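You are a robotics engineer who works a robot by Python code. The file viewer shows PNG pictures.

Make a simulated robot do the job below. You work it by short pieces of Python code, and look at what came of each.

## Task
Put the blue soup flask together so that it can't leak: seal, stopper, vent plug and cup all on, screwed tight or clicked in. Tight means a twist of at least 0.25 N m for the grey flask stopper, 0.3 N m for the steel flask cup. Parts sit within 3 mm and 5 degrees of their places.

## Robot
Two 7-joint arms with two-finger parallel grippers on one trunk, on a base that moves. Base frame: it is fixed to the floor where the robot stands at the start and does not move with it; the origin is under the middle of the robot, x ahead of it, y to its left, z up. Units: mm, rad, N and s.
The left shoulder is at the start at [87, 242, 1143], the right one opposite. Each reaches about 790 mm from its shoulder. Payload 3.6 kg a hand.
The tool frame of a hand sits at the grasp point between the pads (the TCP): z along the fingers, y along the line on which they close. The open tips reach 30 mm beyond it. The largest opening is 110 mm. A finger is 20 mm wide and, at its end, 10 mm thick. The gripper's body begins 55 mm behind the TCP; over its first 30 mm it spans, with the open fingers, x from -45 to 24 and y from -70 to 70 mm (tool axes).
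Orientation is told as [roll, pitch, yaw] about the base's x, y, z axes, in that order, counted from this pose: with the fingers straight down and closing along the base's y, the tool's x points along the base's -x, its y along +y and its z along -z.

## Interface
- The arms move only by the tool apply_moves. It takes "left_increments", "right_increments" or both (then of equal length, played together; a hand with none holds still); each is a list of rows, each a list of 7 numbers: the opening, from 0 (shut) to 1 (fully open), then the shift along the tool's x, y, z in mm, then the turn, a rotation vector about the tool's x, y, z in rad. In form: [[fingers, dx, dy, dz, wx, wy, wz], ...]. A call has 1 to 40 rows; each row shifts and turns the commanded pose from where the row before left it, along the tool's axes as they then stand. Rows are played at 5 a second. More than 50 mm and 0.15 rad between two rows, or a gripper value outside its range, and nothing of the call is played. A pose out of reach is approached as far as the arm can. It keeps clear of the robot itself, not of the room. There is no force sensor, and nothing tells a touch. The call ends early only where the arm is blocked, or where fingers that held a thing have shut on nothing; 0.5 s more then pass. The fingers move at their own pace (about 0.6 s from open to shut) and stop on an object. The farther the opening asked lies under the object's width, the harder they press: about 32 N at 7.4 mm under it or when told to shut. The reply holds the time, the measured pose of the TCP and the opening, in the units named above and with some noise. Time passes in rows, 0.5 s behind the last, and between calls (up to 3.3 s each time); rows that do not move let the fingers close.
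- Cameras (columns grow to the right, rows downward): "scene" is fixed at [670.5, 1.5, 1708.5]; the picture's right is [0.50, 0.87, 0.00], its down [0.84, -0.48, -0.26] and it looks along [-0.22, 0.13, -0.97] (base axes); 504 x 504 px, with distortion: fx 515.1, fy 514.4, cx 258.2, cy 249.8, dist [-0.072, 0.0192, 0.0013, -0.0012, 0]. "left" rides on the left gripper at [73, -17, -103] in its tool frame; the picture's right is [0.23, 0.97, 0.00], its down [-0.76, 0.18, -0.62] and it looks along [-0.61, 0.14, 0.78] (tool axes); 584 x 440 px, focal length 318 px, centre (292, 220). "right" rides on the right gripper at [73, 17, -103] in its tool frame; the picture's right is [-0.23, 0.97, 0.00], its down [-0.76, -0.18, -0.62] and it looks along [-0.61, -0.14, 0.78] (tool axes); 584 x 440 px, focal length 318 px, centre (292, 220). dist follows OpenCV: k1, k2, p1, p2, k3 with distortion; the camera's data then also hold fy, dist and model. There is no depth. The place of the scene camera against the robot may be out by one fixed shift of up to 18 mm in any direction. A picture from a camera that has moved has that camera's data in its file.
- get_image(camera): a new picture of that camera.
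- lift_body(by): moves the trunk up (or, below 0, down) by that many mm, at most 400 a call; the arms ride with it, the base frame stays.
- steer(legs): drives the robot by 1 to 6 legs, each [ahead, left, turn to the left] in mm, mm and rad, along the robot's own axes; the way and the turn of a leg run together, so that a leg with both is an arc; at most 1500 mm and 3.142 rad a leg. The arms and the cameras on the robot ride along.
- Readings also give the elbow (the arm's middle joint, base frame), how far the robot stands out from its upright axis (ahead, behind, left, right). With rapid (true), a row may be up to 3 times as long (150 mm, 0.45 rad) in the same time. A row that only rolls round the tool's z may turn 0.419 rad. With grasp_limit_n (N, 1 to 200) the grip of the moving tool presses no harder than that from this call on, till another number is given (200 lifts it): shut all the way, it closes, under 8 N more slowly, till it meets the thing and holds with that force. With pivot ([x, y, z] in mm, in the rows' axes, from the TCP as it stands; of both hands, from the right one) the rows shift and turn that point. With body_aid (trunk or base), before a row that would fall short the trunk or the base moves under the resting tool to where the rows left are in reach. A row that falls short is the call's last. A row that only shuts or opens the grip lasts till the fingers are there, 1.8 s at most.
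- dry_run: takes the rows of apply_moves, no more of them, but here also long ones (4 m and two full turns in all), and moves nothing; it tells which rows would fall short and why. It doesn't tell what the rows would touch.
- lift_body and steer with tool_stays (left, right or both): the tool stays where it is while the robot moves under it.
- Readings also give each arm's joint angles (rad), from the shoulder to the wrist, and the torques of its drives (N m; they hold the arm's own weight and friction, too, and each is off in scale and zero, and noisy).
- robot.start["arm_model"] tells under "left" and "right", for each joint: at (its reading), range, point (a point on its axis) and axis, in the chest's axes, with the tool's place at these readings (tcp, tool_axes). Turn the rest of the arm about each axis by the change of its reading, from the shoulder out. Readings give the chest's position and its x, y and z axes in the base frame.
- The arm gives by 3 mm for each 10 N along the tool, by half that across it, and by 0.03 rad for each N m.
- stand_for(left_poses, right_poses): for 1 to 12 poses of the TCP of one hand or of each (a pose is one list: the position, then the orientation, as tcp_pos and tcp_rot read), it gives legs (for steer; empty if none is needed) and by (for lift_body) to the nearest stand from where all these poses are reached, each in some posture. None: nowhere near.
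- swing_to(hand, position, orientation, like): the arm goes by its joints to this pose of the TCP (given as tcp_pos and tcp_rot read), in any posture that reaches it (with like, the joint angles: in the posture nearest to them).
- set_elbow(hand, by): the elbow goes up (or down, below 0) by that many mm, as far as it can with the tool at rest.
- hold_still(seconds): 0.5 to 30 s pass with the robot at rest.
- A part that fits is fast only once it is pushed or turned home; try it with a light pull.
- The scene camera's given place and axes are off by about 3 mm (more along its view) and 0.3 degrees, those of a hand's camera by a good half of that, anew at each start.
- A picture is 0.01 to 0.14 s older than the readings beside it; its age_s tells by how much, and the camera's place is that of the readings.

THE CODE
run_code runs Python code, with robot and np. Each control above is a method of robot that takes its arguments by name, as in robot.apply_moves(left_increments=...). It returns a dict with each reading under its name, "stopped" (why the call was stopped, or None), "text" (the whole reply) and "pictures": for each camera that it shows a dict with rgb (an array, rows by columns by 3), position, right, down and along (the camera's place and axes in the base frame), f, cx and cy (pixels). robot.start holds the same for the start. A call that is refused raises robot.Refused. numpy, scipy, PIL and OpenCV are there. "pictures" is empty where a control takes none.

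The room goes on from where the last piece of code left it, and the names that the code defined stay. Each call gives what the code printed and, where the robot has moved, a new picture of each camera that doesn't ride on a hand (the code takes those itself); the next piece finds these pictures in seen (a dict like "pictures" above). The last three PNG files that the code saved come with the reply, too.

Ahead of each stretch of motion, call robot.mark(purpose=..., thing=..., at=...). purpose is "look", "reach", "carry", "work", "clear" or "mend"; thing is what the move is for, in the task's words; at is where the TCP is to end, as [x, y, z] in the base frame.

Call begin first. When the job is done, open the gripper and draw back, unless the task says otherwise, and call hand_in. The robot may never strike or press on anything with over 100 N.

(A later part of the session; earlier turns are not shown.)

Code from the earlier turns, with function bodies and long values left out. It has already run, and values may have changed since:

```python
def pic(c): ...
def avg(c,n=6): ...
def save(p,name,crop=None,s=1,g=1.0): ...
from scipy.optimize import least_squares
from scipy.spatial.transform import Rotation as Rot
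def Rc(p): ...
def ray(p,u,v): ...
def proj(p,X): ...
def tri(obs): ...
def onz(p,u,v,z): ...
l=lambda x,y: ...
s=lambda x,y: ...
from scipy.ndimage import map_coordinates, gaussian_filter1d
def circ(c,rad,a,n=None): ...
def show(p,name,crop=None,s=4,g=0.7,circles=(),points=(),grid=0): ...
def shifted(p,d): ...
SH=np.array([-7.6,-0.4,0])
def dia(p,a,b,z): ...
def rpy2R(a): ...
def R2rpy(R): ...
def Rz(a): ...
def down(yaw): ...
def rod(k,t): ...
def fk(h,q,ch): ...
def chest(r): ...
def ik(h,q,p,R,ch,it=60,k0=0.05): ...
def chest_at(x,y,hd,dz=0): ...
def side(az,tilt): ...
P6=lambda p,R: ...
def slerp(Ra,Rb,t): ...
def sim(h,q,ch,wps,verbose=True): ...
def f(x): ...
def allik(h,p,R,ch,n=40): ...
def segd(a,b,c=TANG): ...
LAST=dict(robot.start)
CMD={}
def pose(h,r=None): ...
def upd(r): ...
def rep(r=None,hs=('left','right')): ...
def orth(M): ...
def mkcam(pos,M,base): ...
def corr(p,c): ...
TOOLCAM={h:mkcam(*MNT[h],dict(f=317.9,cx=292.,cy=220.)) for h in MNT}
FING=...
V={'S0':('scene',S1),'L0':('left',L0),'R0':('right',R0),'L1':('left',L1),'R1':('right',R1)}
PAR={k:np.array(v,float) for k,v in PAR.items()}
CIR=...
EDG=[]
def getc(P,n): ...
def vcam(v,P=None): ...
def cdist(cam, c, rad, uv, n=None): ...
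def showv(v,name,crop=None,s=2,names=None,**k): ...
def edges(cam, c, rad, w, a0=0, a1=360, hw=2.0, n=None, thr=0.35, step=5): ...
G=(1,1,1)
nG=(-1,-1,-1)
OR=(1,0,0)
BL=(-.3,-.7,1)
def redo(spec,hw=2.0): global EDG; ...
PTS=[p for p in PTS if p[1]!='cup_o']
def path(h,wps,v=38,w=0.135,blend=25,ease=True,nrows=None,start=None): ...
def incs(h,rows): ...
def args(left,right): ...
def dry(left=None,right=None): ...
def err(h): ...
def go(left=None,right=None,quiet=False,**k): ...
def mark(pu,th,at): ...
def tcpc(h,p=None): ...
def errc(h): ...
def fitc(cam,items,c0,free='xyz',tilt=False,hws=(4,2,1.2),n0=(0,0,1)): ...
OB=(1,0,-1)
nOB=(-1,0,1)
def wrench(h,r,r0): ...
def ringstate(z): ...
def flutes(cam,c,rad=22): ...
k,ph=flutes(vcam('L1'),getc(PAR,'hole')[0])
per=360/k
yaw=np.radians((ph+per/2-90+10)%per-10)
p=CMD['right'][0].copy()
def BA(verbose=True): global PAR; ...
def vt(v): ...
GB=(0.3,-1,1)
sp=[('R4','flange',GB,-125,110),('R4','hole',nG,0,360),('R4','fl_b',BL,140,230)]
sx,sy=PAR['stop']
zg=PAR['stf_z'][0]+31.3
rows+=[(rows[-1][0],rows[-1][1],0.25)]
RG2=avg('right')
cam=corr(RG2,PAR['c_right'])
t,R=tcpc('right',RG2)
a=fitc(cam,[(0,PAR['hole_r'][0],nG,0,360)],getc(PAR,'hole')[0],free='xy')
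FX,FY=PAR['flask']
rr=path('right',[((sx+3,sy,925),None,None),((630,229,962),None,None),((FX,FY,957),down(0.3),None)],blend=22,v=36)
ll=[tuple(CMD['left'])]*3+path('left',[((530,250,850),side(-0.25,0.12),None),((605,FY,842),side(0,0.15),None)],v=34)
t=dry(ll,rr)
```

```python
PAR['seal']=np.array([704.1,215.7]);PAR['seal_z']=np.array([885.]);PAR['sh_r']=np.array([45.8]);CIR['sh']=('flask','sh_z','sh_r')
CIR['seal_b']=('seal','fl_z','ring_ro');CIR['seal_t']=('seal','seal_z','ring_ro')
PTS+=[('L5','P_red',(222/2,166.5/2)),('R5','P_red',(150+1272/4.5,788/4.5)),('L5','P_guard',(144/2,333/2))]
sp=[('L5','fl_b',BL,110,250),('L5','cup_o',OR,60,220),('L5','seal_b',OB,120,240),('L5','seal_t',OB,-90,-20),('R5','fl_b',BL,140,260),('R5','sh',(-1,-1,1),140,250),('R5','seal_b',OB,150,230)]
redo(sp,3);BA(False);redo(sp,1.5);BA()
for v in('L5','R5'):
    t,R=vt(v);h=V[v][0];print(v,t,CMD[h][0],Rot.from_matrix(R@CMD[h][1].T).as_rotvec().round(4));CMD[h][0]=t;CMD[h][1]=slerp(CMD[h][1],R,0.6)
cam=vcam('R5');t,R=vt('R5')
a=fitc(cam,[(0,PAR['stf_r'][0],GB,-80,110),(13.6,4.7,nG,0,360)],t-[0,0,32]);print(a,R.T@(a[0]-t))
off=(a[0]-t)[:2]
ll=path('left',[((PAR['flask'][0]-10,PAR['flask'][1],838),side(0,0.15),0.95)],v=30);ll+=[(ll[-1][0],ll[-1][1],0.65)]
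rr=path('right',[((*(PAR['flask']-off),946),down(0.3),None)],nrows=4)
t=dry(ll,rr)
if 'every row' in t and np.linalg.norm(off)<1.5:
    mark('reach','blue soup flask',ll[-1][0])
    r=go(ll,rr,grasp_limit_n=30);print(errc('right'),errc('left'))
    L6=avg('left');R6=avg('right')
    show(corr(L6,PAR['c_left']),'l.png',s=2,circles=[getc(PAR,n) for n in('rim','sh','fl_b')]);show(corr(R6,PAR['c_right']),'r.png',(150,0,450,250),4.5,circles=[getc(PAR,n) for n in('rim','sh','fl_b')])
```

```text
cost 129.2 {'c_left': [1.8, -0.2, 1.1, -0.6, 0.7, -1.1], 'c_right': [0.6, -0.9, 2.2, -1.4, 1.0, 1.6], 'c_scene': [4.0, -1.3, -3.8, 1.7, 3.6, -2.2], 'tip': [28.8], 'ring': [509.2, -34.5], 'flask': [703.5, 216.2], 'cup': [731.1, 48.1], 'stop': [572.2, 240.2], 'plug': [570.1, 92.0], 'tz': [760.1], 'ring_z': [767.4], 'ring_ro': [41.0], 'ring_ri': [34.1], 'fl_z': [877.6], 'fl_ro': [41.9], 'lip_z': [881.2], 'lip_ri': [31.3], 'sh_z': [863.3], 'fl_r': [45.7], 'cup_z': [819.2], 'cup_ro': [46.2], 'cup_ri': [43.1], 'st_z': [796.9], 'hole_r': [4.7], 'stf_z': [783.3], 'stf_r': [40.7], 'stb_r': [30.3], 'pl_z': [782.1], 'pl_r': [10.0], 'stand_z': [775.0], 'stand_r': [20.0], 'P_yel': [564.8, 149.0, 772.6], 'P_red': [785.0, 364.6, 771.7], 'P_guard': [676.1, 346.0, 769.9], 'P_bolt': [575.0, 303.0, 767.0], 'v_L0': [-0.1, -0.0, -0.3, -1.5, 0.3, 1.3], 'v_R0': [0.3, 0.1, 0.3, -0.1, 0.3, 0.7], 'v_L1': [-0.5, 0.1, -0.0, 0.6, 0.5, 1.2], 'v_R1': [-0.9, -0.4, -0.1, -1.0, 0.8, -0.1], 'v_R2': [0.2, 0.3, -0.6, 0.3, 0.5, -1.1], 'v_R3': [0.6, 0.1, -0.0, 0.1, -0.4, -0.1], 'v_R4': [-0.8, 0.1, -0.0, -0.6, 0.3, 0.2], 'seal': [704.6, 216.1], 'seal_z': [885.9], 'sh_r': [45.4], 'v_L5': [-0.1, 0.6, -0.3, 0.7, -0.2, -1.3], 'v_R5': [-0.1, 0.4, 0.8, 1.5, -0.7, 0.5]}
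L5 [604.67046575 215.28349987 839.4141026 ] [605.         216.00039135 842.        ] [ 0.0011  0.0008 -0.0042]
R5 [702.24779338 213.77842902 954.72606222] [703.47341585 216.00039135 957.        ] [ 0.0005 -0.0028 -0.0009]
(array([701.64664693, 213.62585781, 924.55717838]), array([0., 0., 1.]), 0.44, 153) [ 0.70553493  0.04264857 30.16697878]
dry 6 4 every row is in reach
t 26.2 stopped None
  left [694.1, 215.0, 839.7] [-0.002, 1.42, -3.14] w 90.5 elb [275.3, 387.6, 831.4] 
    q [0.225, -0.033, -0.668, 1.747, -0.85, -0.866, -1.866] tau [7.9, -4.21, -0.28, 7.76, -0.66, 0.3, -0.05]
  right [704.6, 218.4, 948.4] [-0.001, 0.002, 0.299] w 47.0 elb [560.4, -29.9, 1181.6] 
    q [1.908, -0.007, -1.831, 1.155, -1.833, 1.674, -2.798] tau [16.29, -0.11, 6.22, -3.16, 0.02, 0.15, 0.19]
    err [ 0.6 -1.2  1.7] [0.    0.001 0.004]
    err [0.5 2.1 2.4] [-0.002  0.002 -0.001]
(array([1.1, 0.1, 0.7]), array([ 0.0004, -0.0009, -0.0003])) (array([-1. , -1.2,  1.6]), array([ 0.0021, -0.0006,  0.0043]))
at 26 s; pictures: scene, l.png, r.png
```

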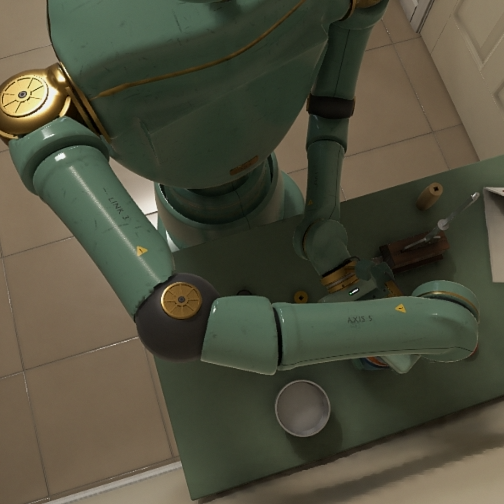

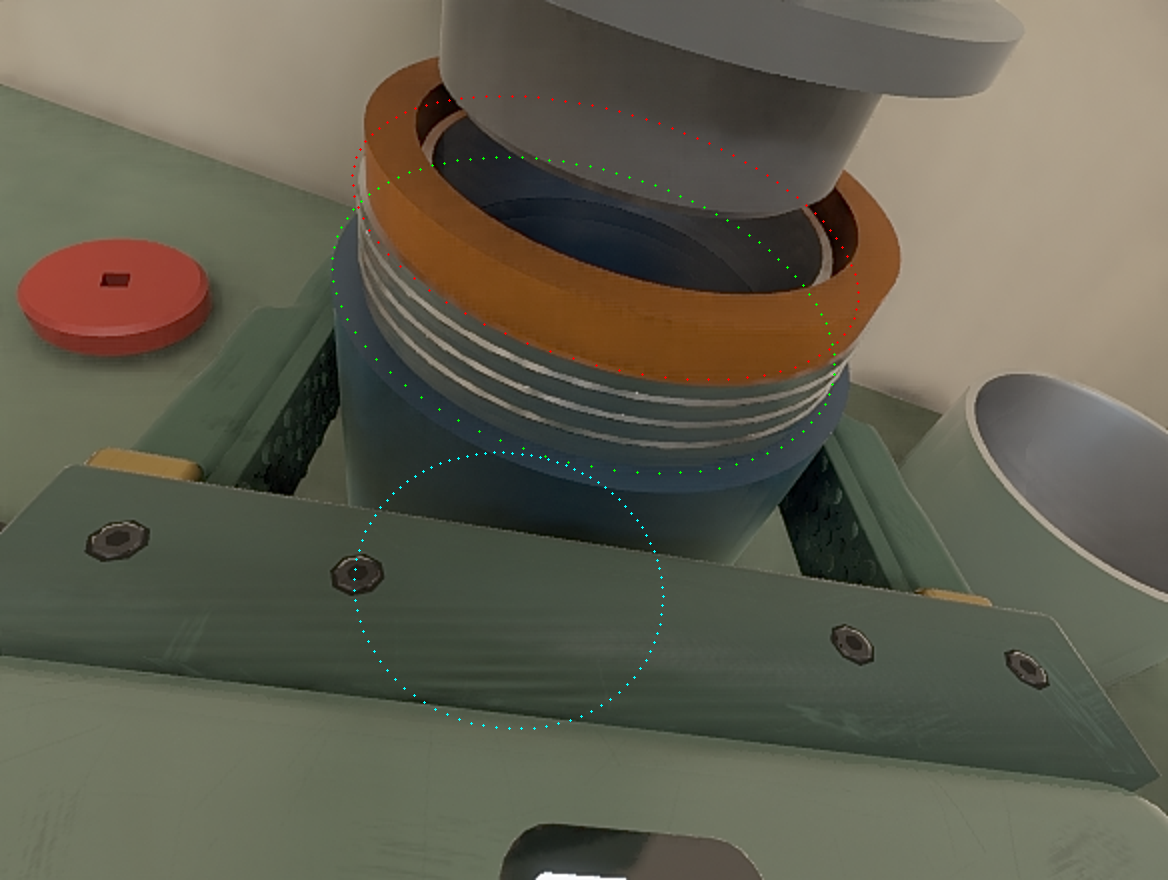

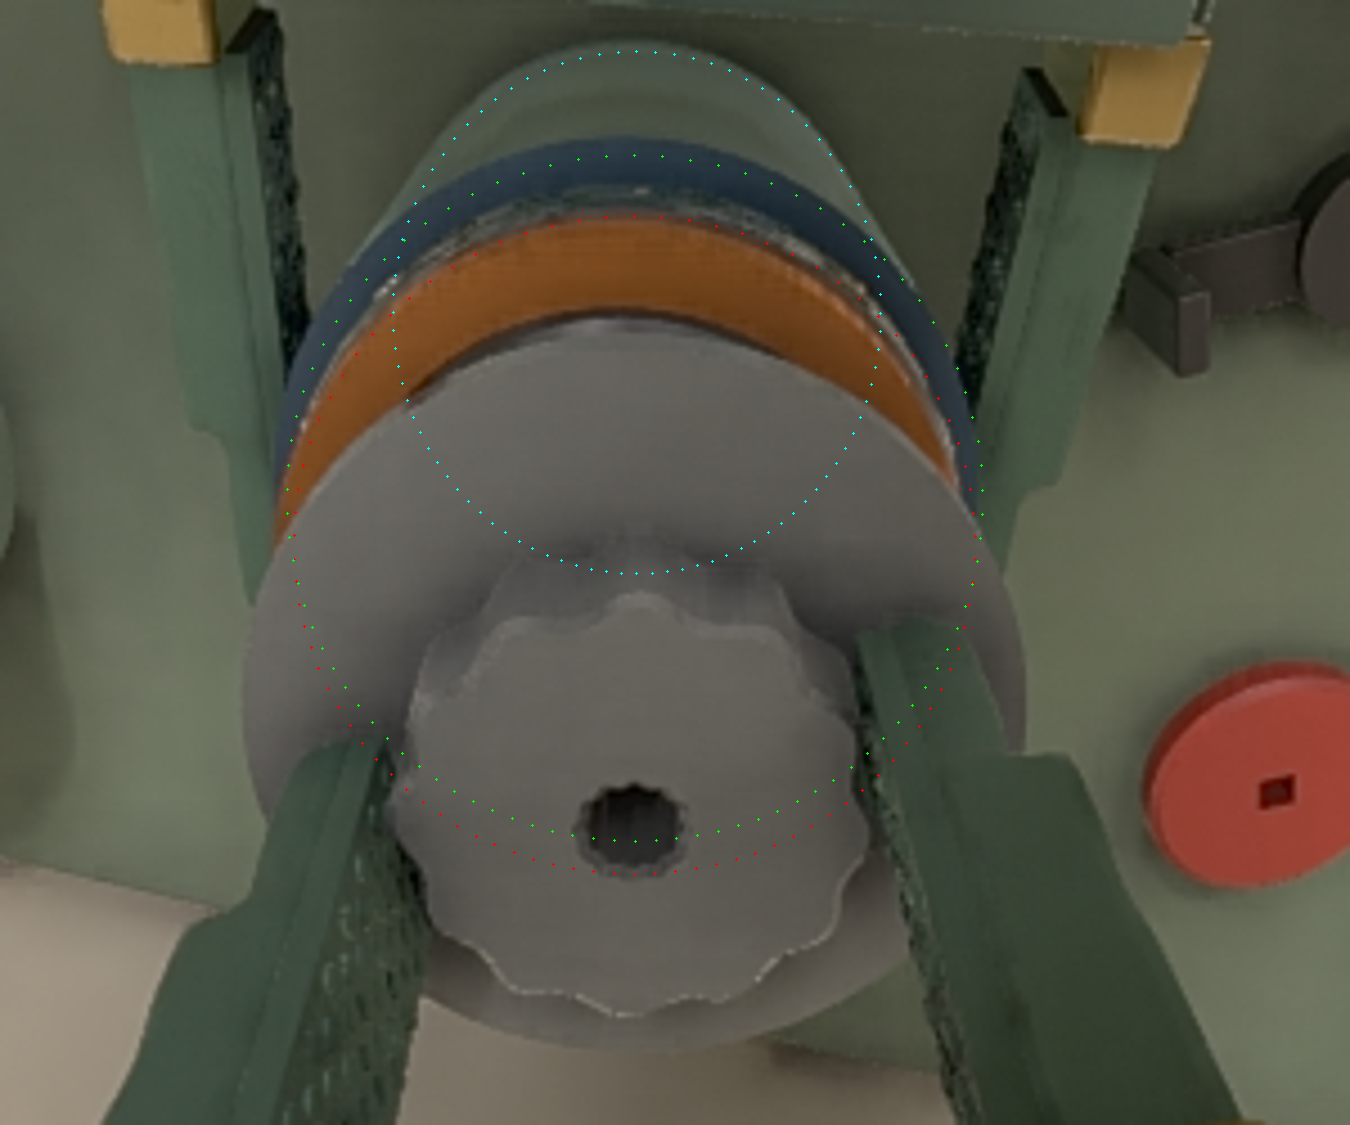

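```python
cl=corr(L6,PAR['c_left']);cr=corr(R6,PAR['c_right'])
FI_R=[(0,45.4,(-1,-1,1),135,255),(-103.2,45.7,(0,0,1),150,250)]
print('R flask',fitc(cr,FI_R,(701.5,215,863.3),free='xy'),fitc(cr,FI_R,(701.5,215,863.3),free='xy',tilt=True))
print('R seal',fitc(cr,[(0,41,OB,130,240),(7.6,34.1,nOB,160,210)],(702.5,215,877.8),free='xy'))
t,R=tcpc('right',R6);print('R stop',t+R@[0.5,0,31],onz(cr,150+1277/4.5,791/4.5,771.7))
a=fitc(cl,[(0,41,OB,120,240),(7.6,41,OB,-100,-35),(7.6,41,OB,65,110),(7.6,34.1,nOB,110,250)],(702.5,215,877.8));print('L seal',a)
b=fitc(cl,[(0,45.4,(0,0,1),130,230)],(701.5,215,863.3));print('L sh',b)
c=fitc(cl,[(0,30.3,G,130,220),(18,40.7,(0,0,1),180,220),(18,40.7,nG,240,260),(23.2,40.7,nG,270,290)],(704.5,216.5,892),hws=(6,3,1.5));print('L stop',c)
show(cl,'l.png',(150,0,530,260),4,circles=[(a[0],41),(a[0]+[0,0,7.6],41),(b[0],45.4),(c[0],30.3),(c[0]+[0,0,18],40.7),(c[0]+[0,0,23.2],40.7),(b[0]+[0,0,18],31.3)])
```

```text
R flask (array([701.79310059, 214.73287882, 863.3       ]), array([0., 0., 1.]), 0.33, 66) (array([701.741401  , 214.72231277, 863.3       ]), array([-0.00293183,  0.00053711,  0.99999556]), 0.28, 67)
R seal (array([702.84240813, 214.49271438, 877.8       ]), array([0., 0., 1.]), 0.23, 54)
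R stop [704.72020923 216.30095764 915.66569201] [784.05059934 363.96630384 771.7       ]
L seal (array([700.87014979, 214.53902651, 879.57906859]), array([0., 0., 1.]), 0.29, 85)
L sh (array([699.14869752, 215.06680103, 864.66093029]), array([0., 0., 1.]), 0.16, 31)
L stop (array([706.73464337, 216.10846429, 891.55483113]), array([0., 0., 1.]), 0.51, 29)
at 26 s; pictures: l.png
```

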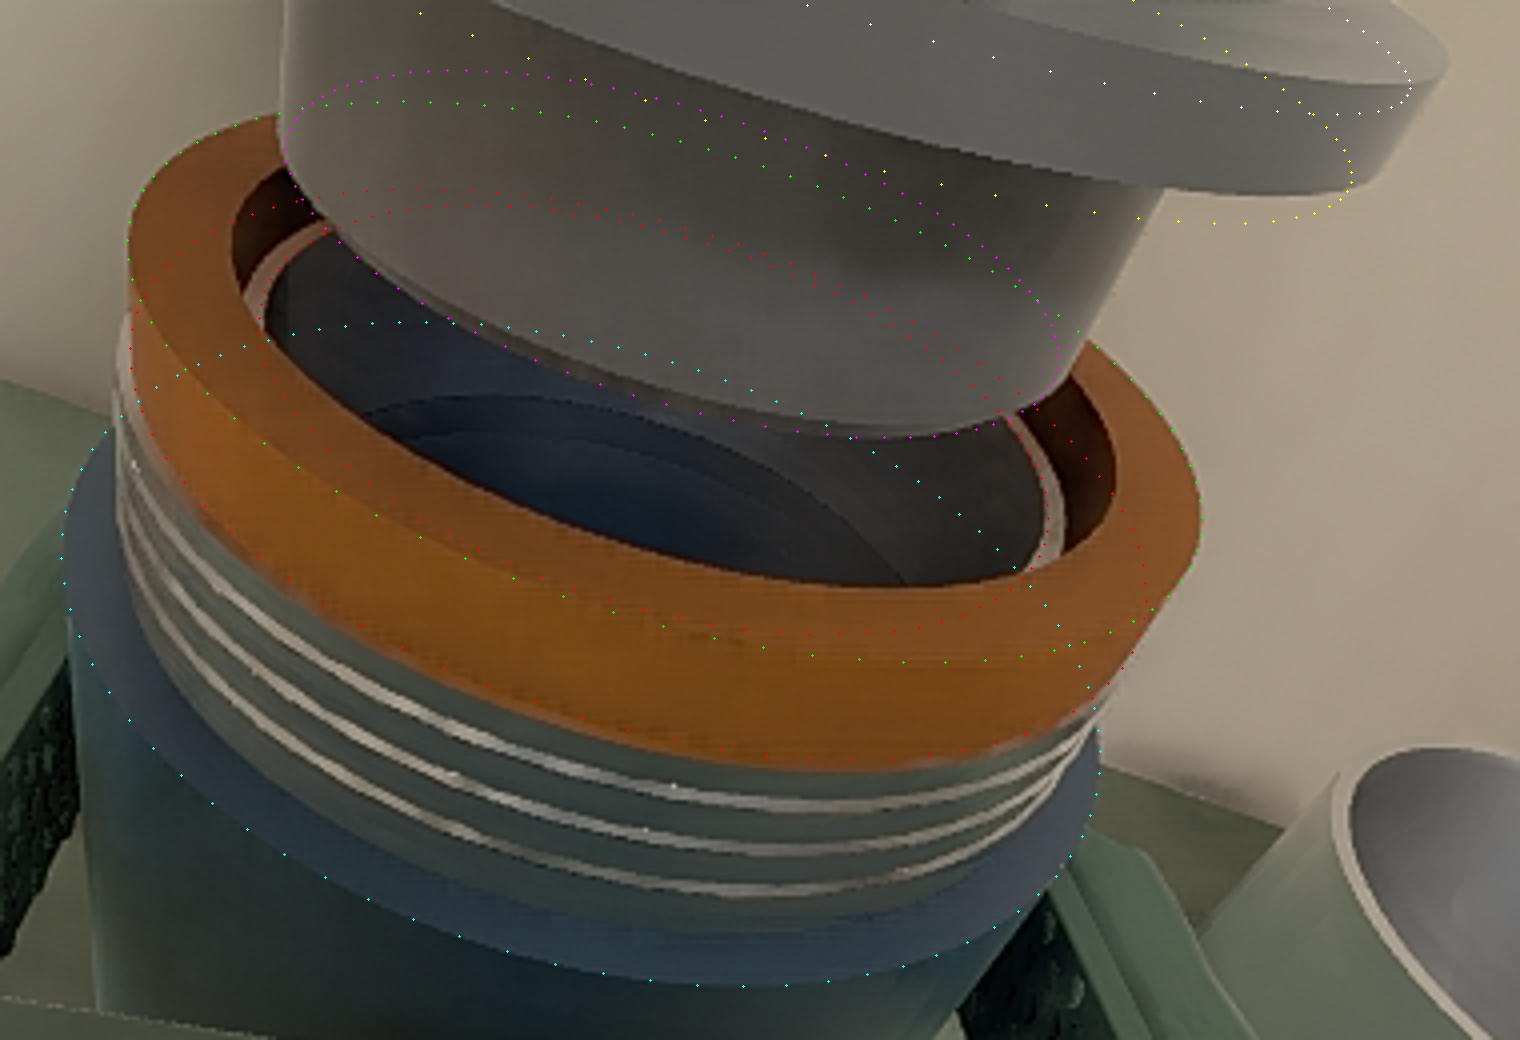

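```python
RFREE=dict(LAST)
p=CMD['right'][0]+[-2.6,-1.5,0]
rows=path('right',[(p-[0,0,5],None,None)],nrows=1)
rows+=path('right',[(p-[0,0,19],None,None)],v=4,ease=False,start=rows[-1])
mark('carry','grey flask stopper',rows[-1][0])
r=go(right=rows);print(errc('right'),wrench('right',r,RFREE))
SEAL_L=[(0,41,OB,120,240),(7.6,41,OB,-100,-70),(7.6,41,OB,85,110)]
def stopstate(z,name='l.png'):
    cl=corr(avg('left',4),PAR['c_left'])
    a=fitc(cl,SEAL_L,(701.5,215,878.8))
    c=fitc(cl,[(0,40.7,(-1,0,1),130,240),(5.2,40.7,nG,262,300),(5.2,40.7,nG,80,110)],(701,215,z),hws=(9,4,1.5))
    print('seal',a[0].round(1),a[2:],'flange',c[0].round(1),c[2:],'rel',(c[0]-a[0]-[0,0,7.6]).round(2))
    show(cl,name,(150,0,530,260),4,circles=[(a[0],41),(c[0],40.7)])
stopstate(892.5)
save(avg('right',3),'r.png',(150,0,450,250),4,0.7)
```

```text
t 27.6 stopped None
  right [702.1, 215.7, 932.3] [-0.002, 0.002, 0.299] w 47.0 elb [560.8, -34.1, 1174.7] 
    q [1.878, -0.002, -1.84, 1.171, -1.847, 1.642, -2.772] tau [14.75, -0.23, 5.74, -2.85, -0.02, -0.04, 0.23]
    err [0.6 0.9 5.3] [-0.003  0.001 -0.001]
(array([-0.3,  0.7,  3.4]), array([-0.0022, -0.0011, -0.0009])) [-0.6 -1.   3.2]
seal [702.4 216.  878.9] (0.42, 48) flange [696.8 214.6 894.6] (0.8, 21) rel [-5.57 -1.35  8.14]
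at 28 s; pictures: scene, l.png, r.png
```

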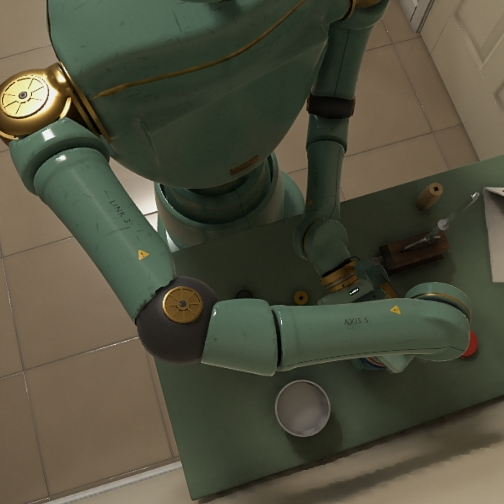

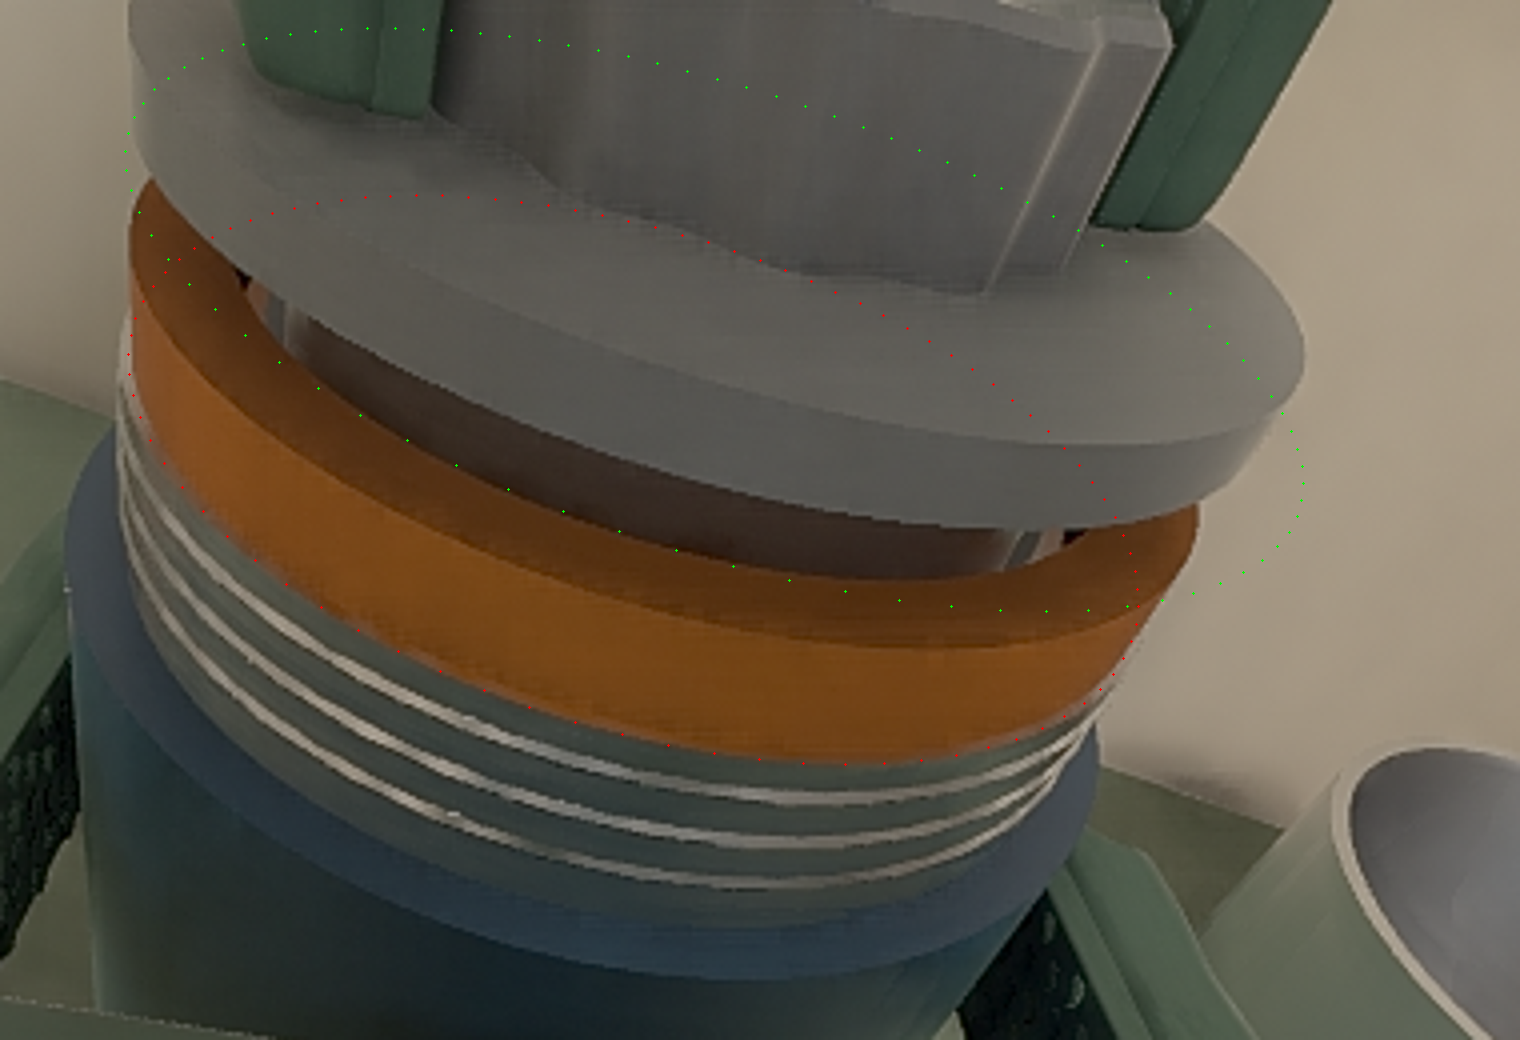

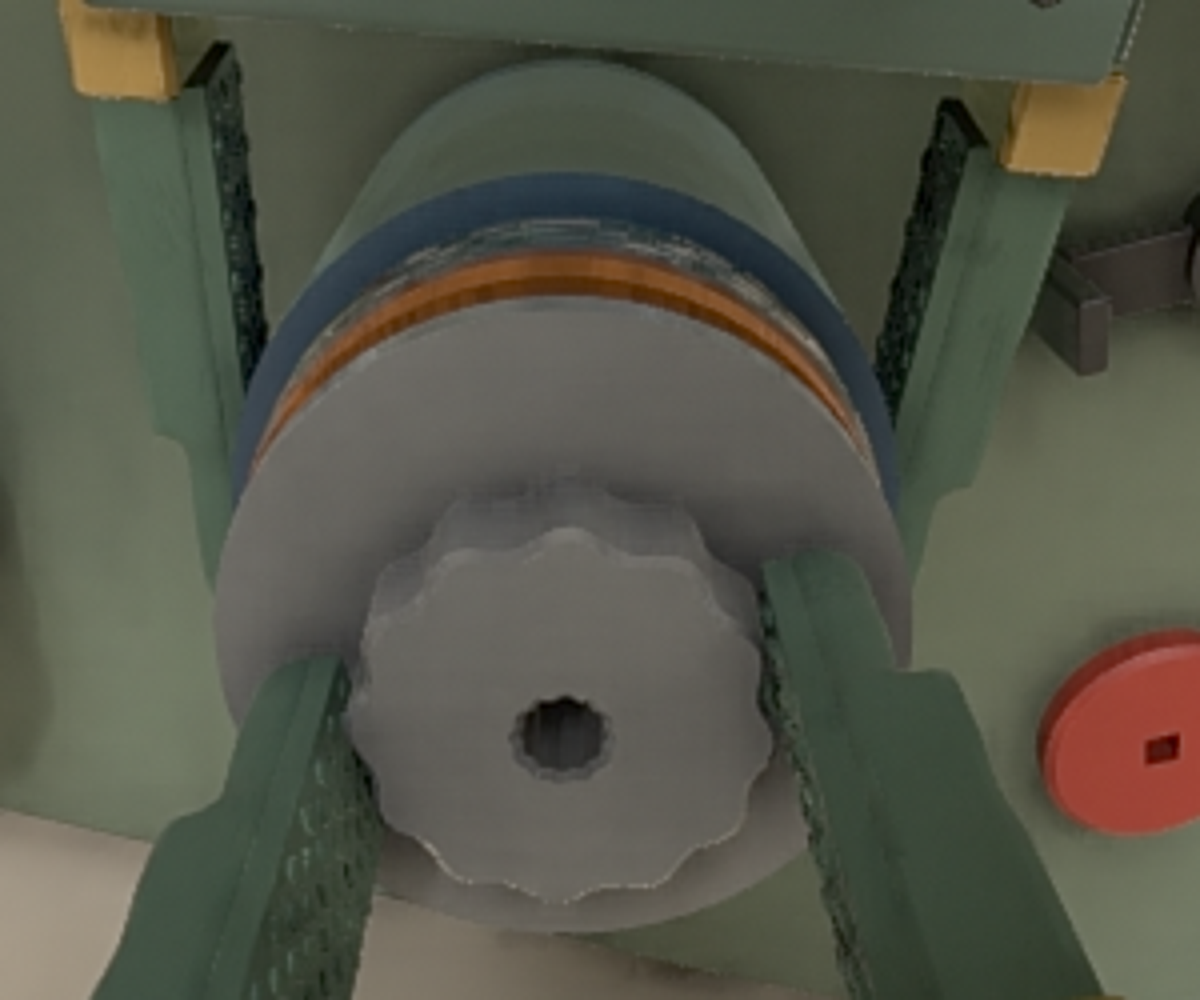

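```python
def profile(cl,xy,rad,z0,z1,angs):
    zs=np.arange(z0,z1,0.1);out=[]
    for a in angs:
        pr=0
        for da in(-2,-1,0,1,2):
            X=np.c_[np.tile(np.array(xy)+rad*np.array([np.cos(np.radians(a+da)),np.sin(np.radians(a+da))]),(len(zs),1)),zs];Q=proj(cl,X)
            pr=pr+np.array([map_coordinates(np.asarray(cl['rgb'],float)[...,k],[Q[:,1]-.5,Q[:,0]-.5],order=1) for k in range(3)])/5
        g=np.linalg.norm(gaussian_filter1d(pr,1.5,axis=1,order=1),axis=0)
        from scipy.signal import find_peaks
        i,_=find_peaks(g,height=0.9);print(a,[(round(zs[k],1),round(g[k],1)) for k in i].__repr__().replace('np.float64',''))
def stopgap():
    cl=corr(avg('left',4),PAR['c_left']);a=fitc(cl,SEAL_L,(701.5,215,878.8));print(a[0].round(1));profile(cl,a[0][:2],41,876,903,(150,180,210));return cl
stopgap()
cr=corr(avg('right',3),PAR['c_right']);t,R=tcpc('right')
print('R flask',fitc(cr,FI_R,(701.5,215,863.3),free='xy'),'stop',t+R@[0.5,0,31])
print(LAST['text'])
```

```text
[702.  215.8 879.2]
150 [((876.6), (19.5)), ((877.3), (1.3)), ((879.1), (4.2)), ((887.9), (7.2)), ((892.4), (5.1)), ((893.7), (1.1)), ((895.8), (13.8))]
180 [((876.1), (2.7)), ((876.8), (11.1)), ((877.5), (0.9)), ((879.2), (7.0)), ((888.0), (5.3)), ((891.9), (6.4)), ((895.9), (13.9)), ((900.9), (3.4))]
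210 [((876.8), (8.3)), ((879.3), (3.6)), ((880.4), (3.3)), ((888.2), (4.6)), ((896.2), (11.2)), ((901.1), (6.8))]
R flask (array([700.41233677, 215.14491779, 863.3       ]), array([0., 0., 1.]), 0.46, 67) stop [700.74881353 215.30849009 899.36713123]
t: 27.6
left_tcp_pos: [694.2, 215.2, 839.5]
left_tcp_rot: [0.009, 1.421, -3.127]
left_width: 90.5
left_joint angles: [0.225, -0.031, -0.667, 1.744, -0.853, -0.862, -1.861]
left_joint torques: [8.85, -3.59, -0.4, 7.91, -0.89, 0.4, -0.04]
left_elbow: [275.3, 387.6, 831.4]
right_tcp_pos: [702.1, 215.7, 932.3]
right_tcp_rot: [-0.002, 0.002, 0.299]
right_width: 47.0
right_joint angles: [1.878, -0.002, -1.84, 1.171, -1.847, 1.642, -2.772]
right_joint torques: [14.75, -0.23, 5.74, -2.85, -0.02, -0.04, 0.23]
right_elbow: [560.8, -34.1, 1174.7]
right joints allow a turn about the tool's z of: [6.109, -0.175]
trunk travel left (down, up): [-260.0, 503.0]
robot x, y, heading: [160.3, 170.8, 0.024]
stands out: [602.0, 287.0, 305.0, 301.0]
chest position: [227.0, 171.6, 1145.6]
chest axes: [[0.9821, 0.0265, -0.1866], [-0.027, 0.9996, -0.0001], [0.1865, 0.0051, 0.9824]]
at 28 s; pictures: none, as the robot has not moved
```

```python
def screw(ang,dz,step=0.36,ease=True):
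    p,R,g=CMD['right'];n=int(np.ceil(abs(ang)/step+(0.9 if ease else 0)));sp=np.ones(n)
    if ease and n>2: sp[0]=.6;sp[-1]=.5
    return [(p-[0,0,dz*t],R@Rz(ang*t),g) for t in np.cumsum(sp)/sp.sum()]
rows=screw(3.14,2.2)
mark('work','grey flask stopper',rows[-1][0])
try:
    r=go(right=rows);print(errc('right'),wrench('right',r,RFREE),r['left_joint torques'])
    cl=stopgap();save(cl,'l.png',(150,0,530,260),3,0.7)
except robot.Refused as e: print('refused',e)
```

```text
t 30.0 stopped None
  right [701.8, 215.9, 930.2] [0.003, -0.006, -2.838] w 47.0 elb [565.4, -35.6, 1128.8] 
    q [1.717, 0.016, -1.581, 1.164, -2.203, 1.881, 0.271] tau [14.87, -2.74, 6.7, -1.37, -0.27, -0.44, 0.25]
    err [0.3 1.1 5.4] [-0.005  0.005  0.002]
(array([-0.1,  1.9,  4.7]), array([-0.0043,  0.0028,  0.003 ])) [-2.1 -4.4  2.6] [8.74, -4.23, -1.52, 8.15, -0.95, 0.84, -0.26]
[701.6 215.6 878.1]
150 [((876.2), (1.1)), ((877.2), (1.6)), ((877.8), (23.2)), ((878.8), (24.2)), ((879.4), (1.6)), ((881.2), (4.3)), ((889.9), (7.0)), ((894.3), (4.0)), ((895.6), (18.8)), ((896.1), (0.9)), ((900.5), (1.0))]
180 [((877.6), (1.1)), ((878.2), (13.1)), ((879.1), (11.3)), ((881.5), (6.7)), ((890.1), (5.9)), ((891.0), (1.3)), ((894.0), (5.5)), ((895.9), (16.2)), ((900.7), (4.2))]
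210 [((876.3), (1.1)), ((877.7), (1.1)), ((878.3), (12.9)), ((879.5), (10.2)), ((880.3), (0.9)), ((881.9), (5.2)), ((883.0), (5.4)), ((890.8), (4.6)), ((892.0), (1.5)), ((896.6), (11.4)), ((901.4), (5.6))]
at 30 s; pictures: scene, l.png
```

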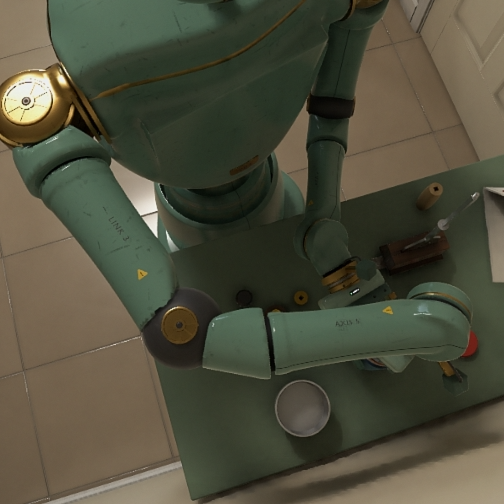

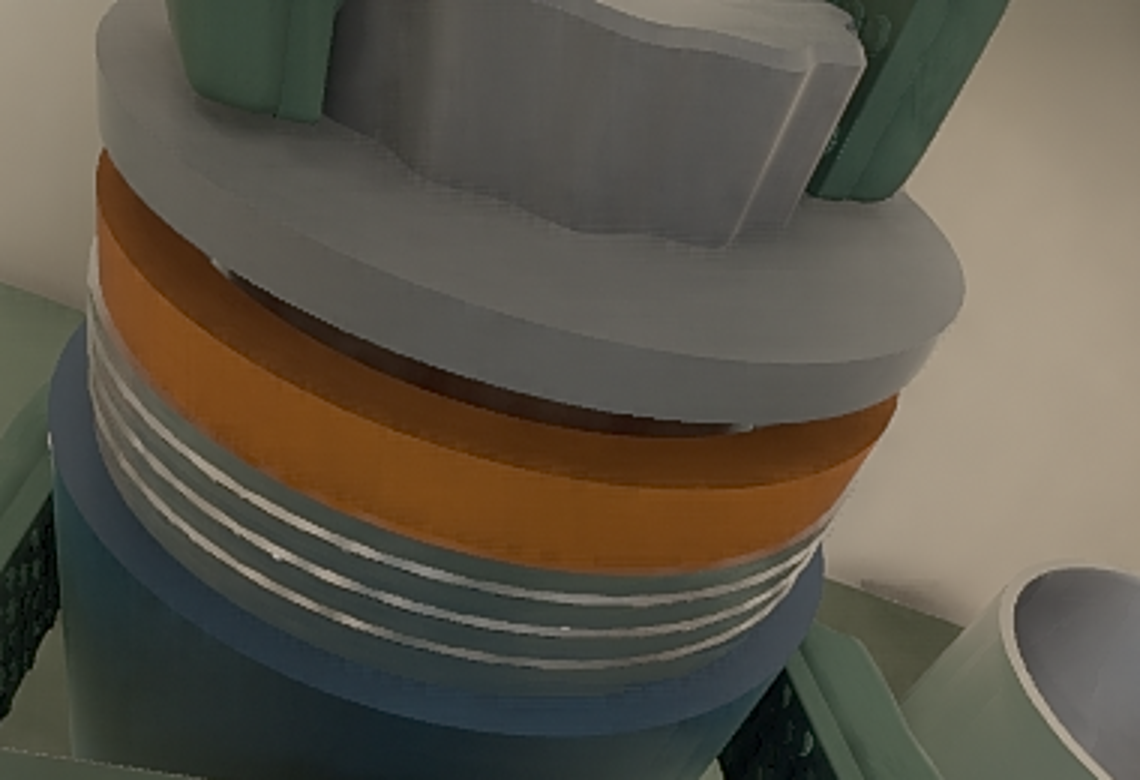

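```python
print(LAST["right joints allow a turn about the tool's z of"])
rows=screw(2.8,1.8);t=dry(right=rows)
if 'every row' not in t: rows=screw(2.6,1.7);t=dry(right=rows)
def stopgap():
    cl=corr(avg('left',4),PAR['c_left'])
    for k in('position','right','down','along'): cl[k]=CL6[k]
    profile(cl,(700.9,214.6),41,877,903,(150,180,210));return cl
CL6=corr(L6,PAR['c_left'])
if 'every row' in t:
    r=go(right=rows);print(errc('right'),wrench('right',r,RFREE),r['left_joint torques'],r["right joints allow a turn about the tool's z of"])
    cl=stopgap();save(cl,'l.png',(150,0,530,260),3,0.7);save(avg('right',3),'r.png',(150,0,450,250),4,0.7)
```

```text
[2.967, -3.316]
dry 0 9 every row is in reach
t 32.2 stopped None
  right [702.8, 216.7, 928.2] [0.0, 0.005, 0.638] w 47.0 elb [558.4, -29.2, 1081.4] 
    q [1.539, -0.005, -1.3, 1.164, -2.625, 2.149, 2.901] tau [15.46, -3.61, 5.92, 0.77, 0.3, 0.06, 0.16]
    err [1.3 1.9 5.2] [-0.003  0.004 -0.005]
(array([0.8, 2.1, 4.1]), array([-0.0028,  0.0051, -0.0062])) [ 0.9 -4.9  0.2] [9.09, -4.07, -0.53, 8.13, -0.87, 0.67, -0.01] [0.175, -6.109]
150 [((878.8), (4.1)), ((887.7), (8.8)), ((890.2), (1.2)), ((891.3), (1.4)), ((891.8), (15.2)), ((896.9), (1.2)), ((900.1), (3.9)), ((901.8), (1.4))]
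180 [((878.9), (7.7)), ((879.8), (2.2)), ((887.8), (7.5)), ((890.4), (1.5)), ((891.4), (1.7)), ((891.9), (16.3)), ((896.9), (4.8))]
210 [((878.8), (4.8)), ((880.0), (5.5)), ((887.9), (6.8)), ((889.4), (1.3)), ((892.1), (11.3)), ((897.1), (9.6))]
at 32 s; pictures: scene, l.png, r.png
```

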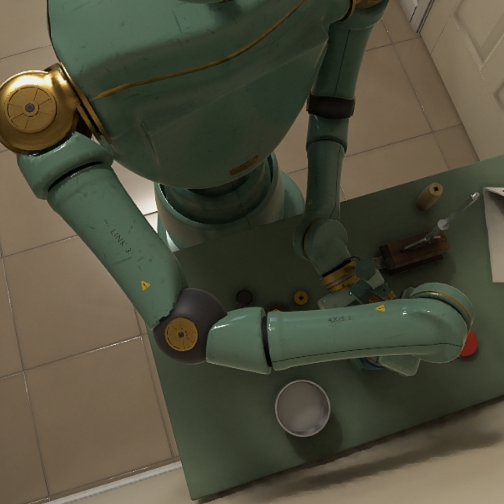

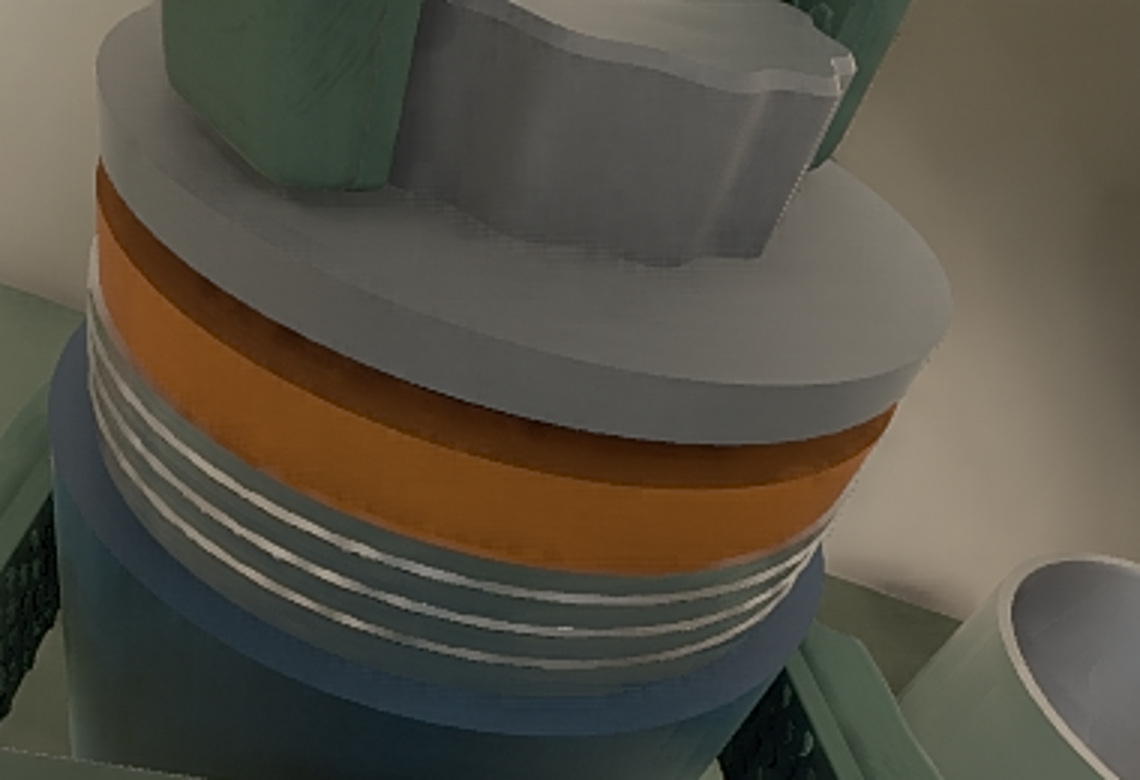

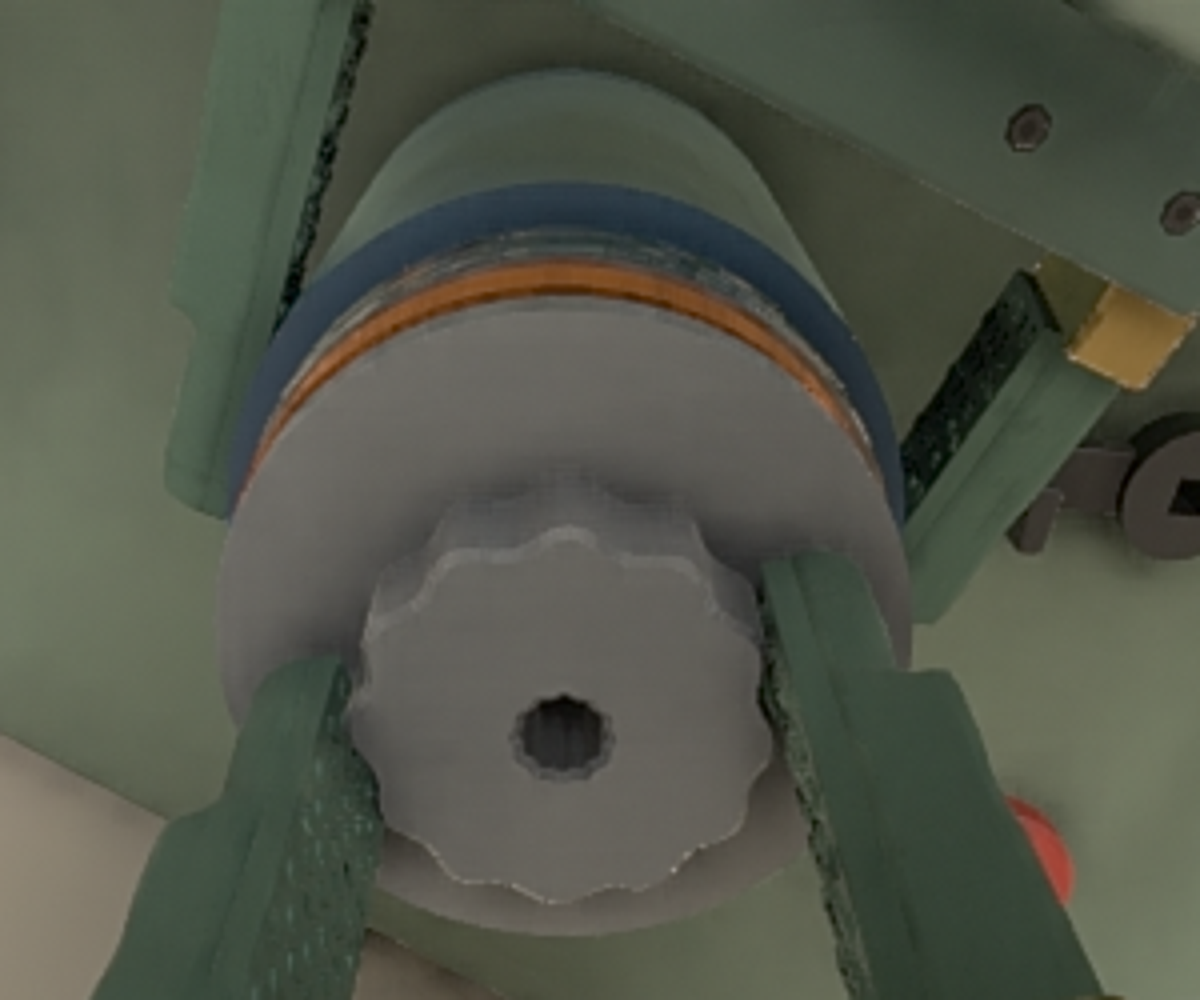

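```python
p,R,g=CMD['right'];p=p+[0.3,0.8,3.6]
r=go(right=[(p-[0,0,0.8],R,g),(p,R,0.55)],quiet=True);print(err('right'),r['right_width'],r['right_joint torques'])
rows=screw(-6.02,0,step=0.41);t=dry(right=rows)
if 'every row' not in t: rows=screw(-5.76,0,step=0.41);dry(right=rows)
rows+=[(rows[-1][0],rows[-1][1],0.25)]
r=go(right=rows);print(r["right joints allow a turn about the tool's z of"])
RA=avg('right',3)
r=go(right=screw(5.0,4.2));print(errc('right'),r['left_joint torques'],r["right joints allow a turn about the tool's z of"])
cl=stopgap();save(cl,'l.png',(150,0,530,260),3,0.7);save(np.hstack([RA['rgb'][:260,170:420],avg('right',3)['rgb'][:260,170:420]]),'r.png',None,3,0.7)
```

```text
(array([1. , 1.2, 4.2]), array([ 0.   ,  0.003, -0.002])) 61.1 [15.73, -2.11, 6.23, 0.78, 0.01, 0.18, 0.23]
dry 0 16 every row is in reach
t 37.7 stopped None
  right [703.0, 214.6, 931.2] [0.003, 0.003, 0.382] w 45.7 elb [564.3, -33.3, 1178.8] 
    q [1.894, -0.007, -1.871, 1.168, -1.801, 1.614, -2.854] tau [15.89, -1.57, 6.29, -2.85, 0.2, 0.1, 0.25]
    err [ 1.2 -1.   4.6] [0.002 0.004 0.002]
[6.109, -0.175]
t 41.1 stopped None
  right [702.3, 216.4, 927.4] [0.005, -0.001, 1.659] w 45.7 elb [563.9, -34.7, 1107.2] 
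    q [1.637, 0.016, -1.461, 1.168, -2.375, 1.986, 1.995] tau [14.28, -2.35, 6.35, -0.69, -0.18, -0.28, 0.27]
    err [0.5 0.8 5. ] [ 0.001  0.005 -0.004]
(array([0.3, 0.9, 4.8]), array([ 0.0004,  0.0037, -0.0011])) [9.51, -4.36, -1.01, 8.56, -0.81, 0.63, -0.02] [1.222, -5.061]
150 [((878.6), (4.1)), ((887.5), (10.4)), ((888.4), (11.6)), ((893.5), (2.9))]
180 [((878.7), (6.7)), ((887.6), (8.6)), ((888.5), (10.5)), ((896.8), (1.8)), ((899.1), (1.8)), ((900.9), (6.1))]
210 [((878.6), (3.4)), ((879.7), (3.8)), ((887.7), (10.1)), ((888.8), (11.5)), ((889.4), (1.0)), ((893.8), (6.1))]
at 41 s; pictures: scene, l.png, r.png
```

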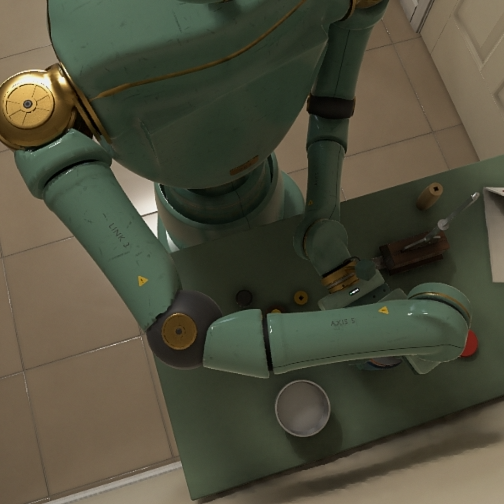

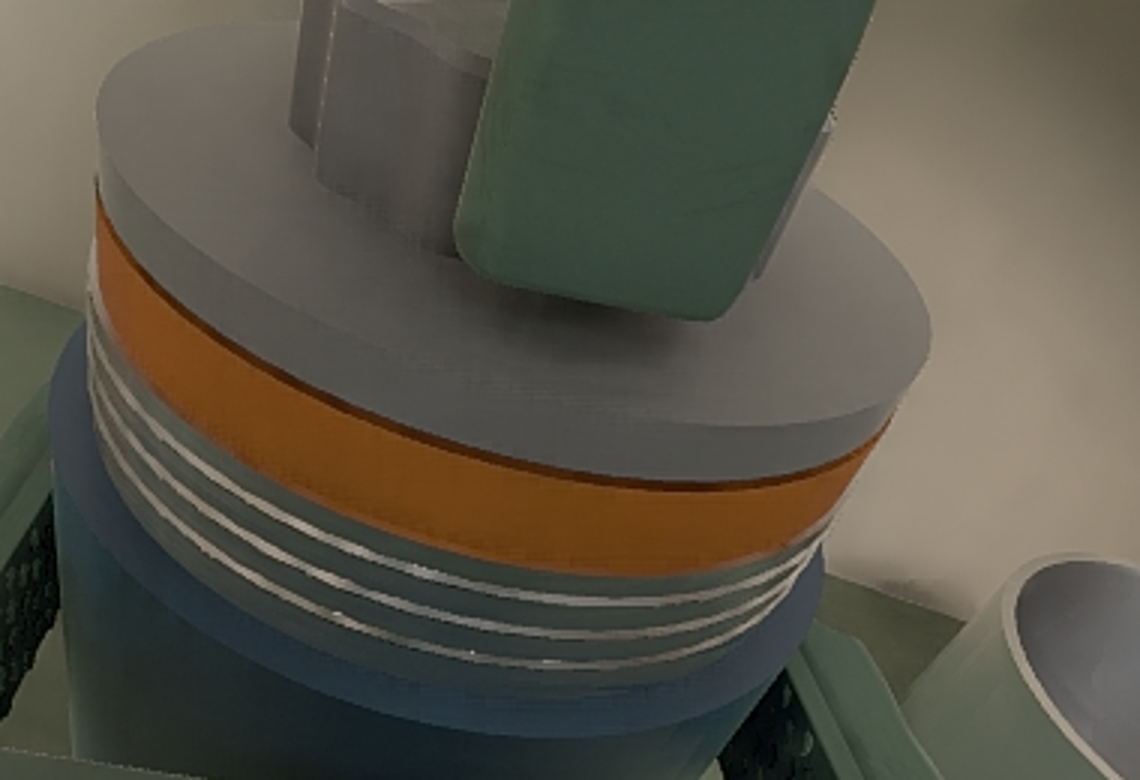

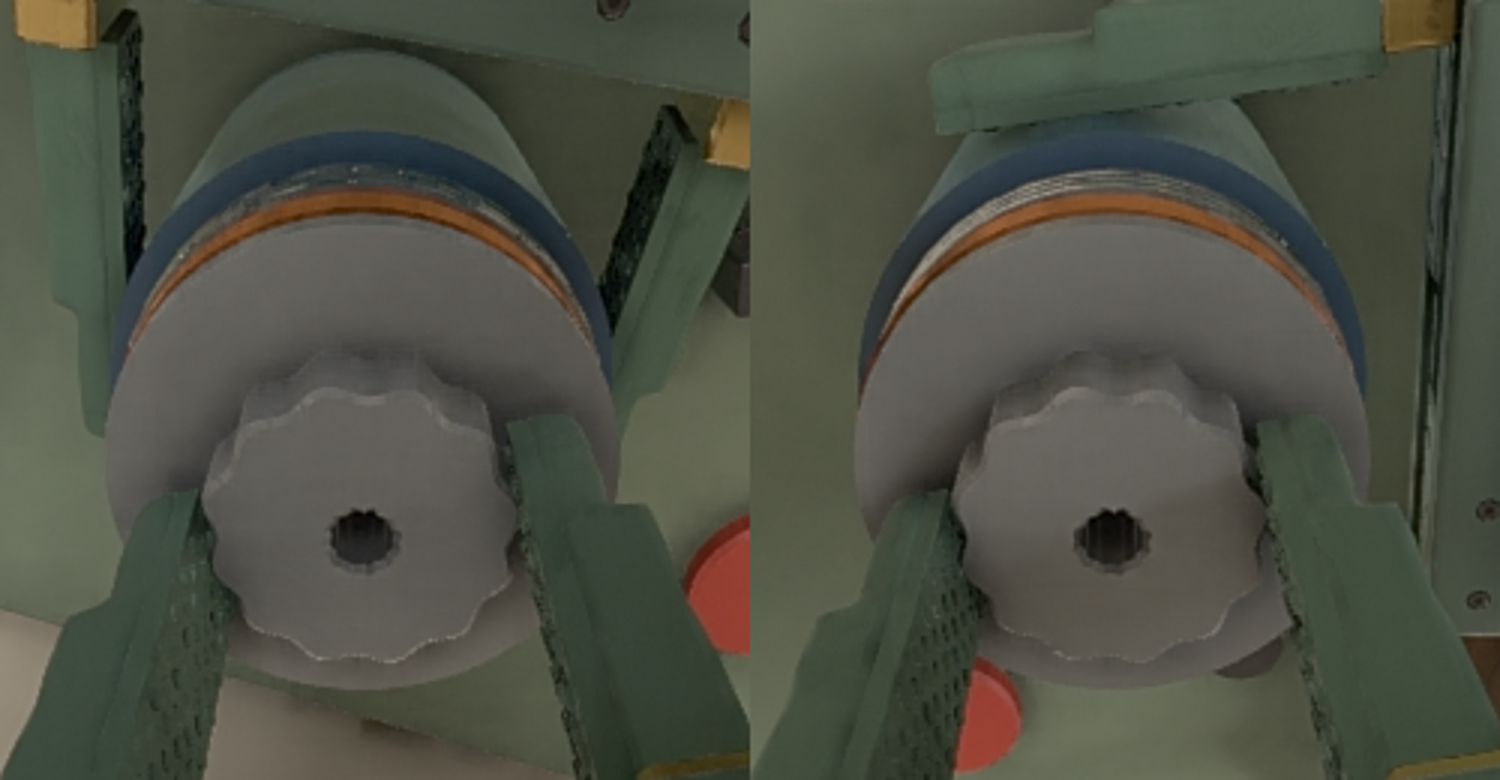

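```python
def tw():
    r=LAST;print('  tau7',r['right_joint torques'][6],'yawerr',err('right')[1][2],errc('right')[1][2],'w',r['right_width'],'left',r['left_joint torques'],r["right joints allow a turn about the tool's z of"])
r=go(right=screw(1.05,0.6,step=0.25));tw()
cl=stopgap();save(cl,'l.png',(150,0,530,260),3,0.7);save(np.hstack([RA['rgb'][:260,170:420],avg('right',3)['rgb'][:260,170:420]]),'r.png',None,3,0.7)
```

```text
t 42.6 stopped None
  right [702.4, 217.0, 926.2] [0.003, 0.003, 0.613] w 45.7 elb [558.7, -33.7, 1088.3] 
    q [1.559, 0.002, -1.332, 1.164, -2.569, 2.108, 2.955] tau [14.69, -3.18, 6.46, 0.44, 0.02, -0.26, 0.23]
    err [0.6 1.4 4.4] [ 0.001  0.004 -0.   ]
  tau7 0.23 yawerr -0.0 0.0013 w 45.7 left [9.6, -4.06, -1.21, 7.78, -0.84, 0.8, -0.02] [0.175, -6.109]
150 [((878.6), (4.1)), ((887.4), (9.6)), ((887.8), (10.7)), ((897.2), (1.9)), ((897.6), (1.9)), ((898.5), (1.5)), ((900.6), (1.2)), ((901.3), (1.7))]
180 [((878.7), (6.9)), ((887.5), (10.3)), ((887.9), (11.4)), ((892.9), (5.2)), ((900.6), (3.0))]
210 [((878.6), (3.4)), ((879.7), (3.7)), ((887.6), (11.8)), ((888.2), (12.9)), ((893.1), (8.0))]
at 43 s; pictures: scene, l.png, r.png
```

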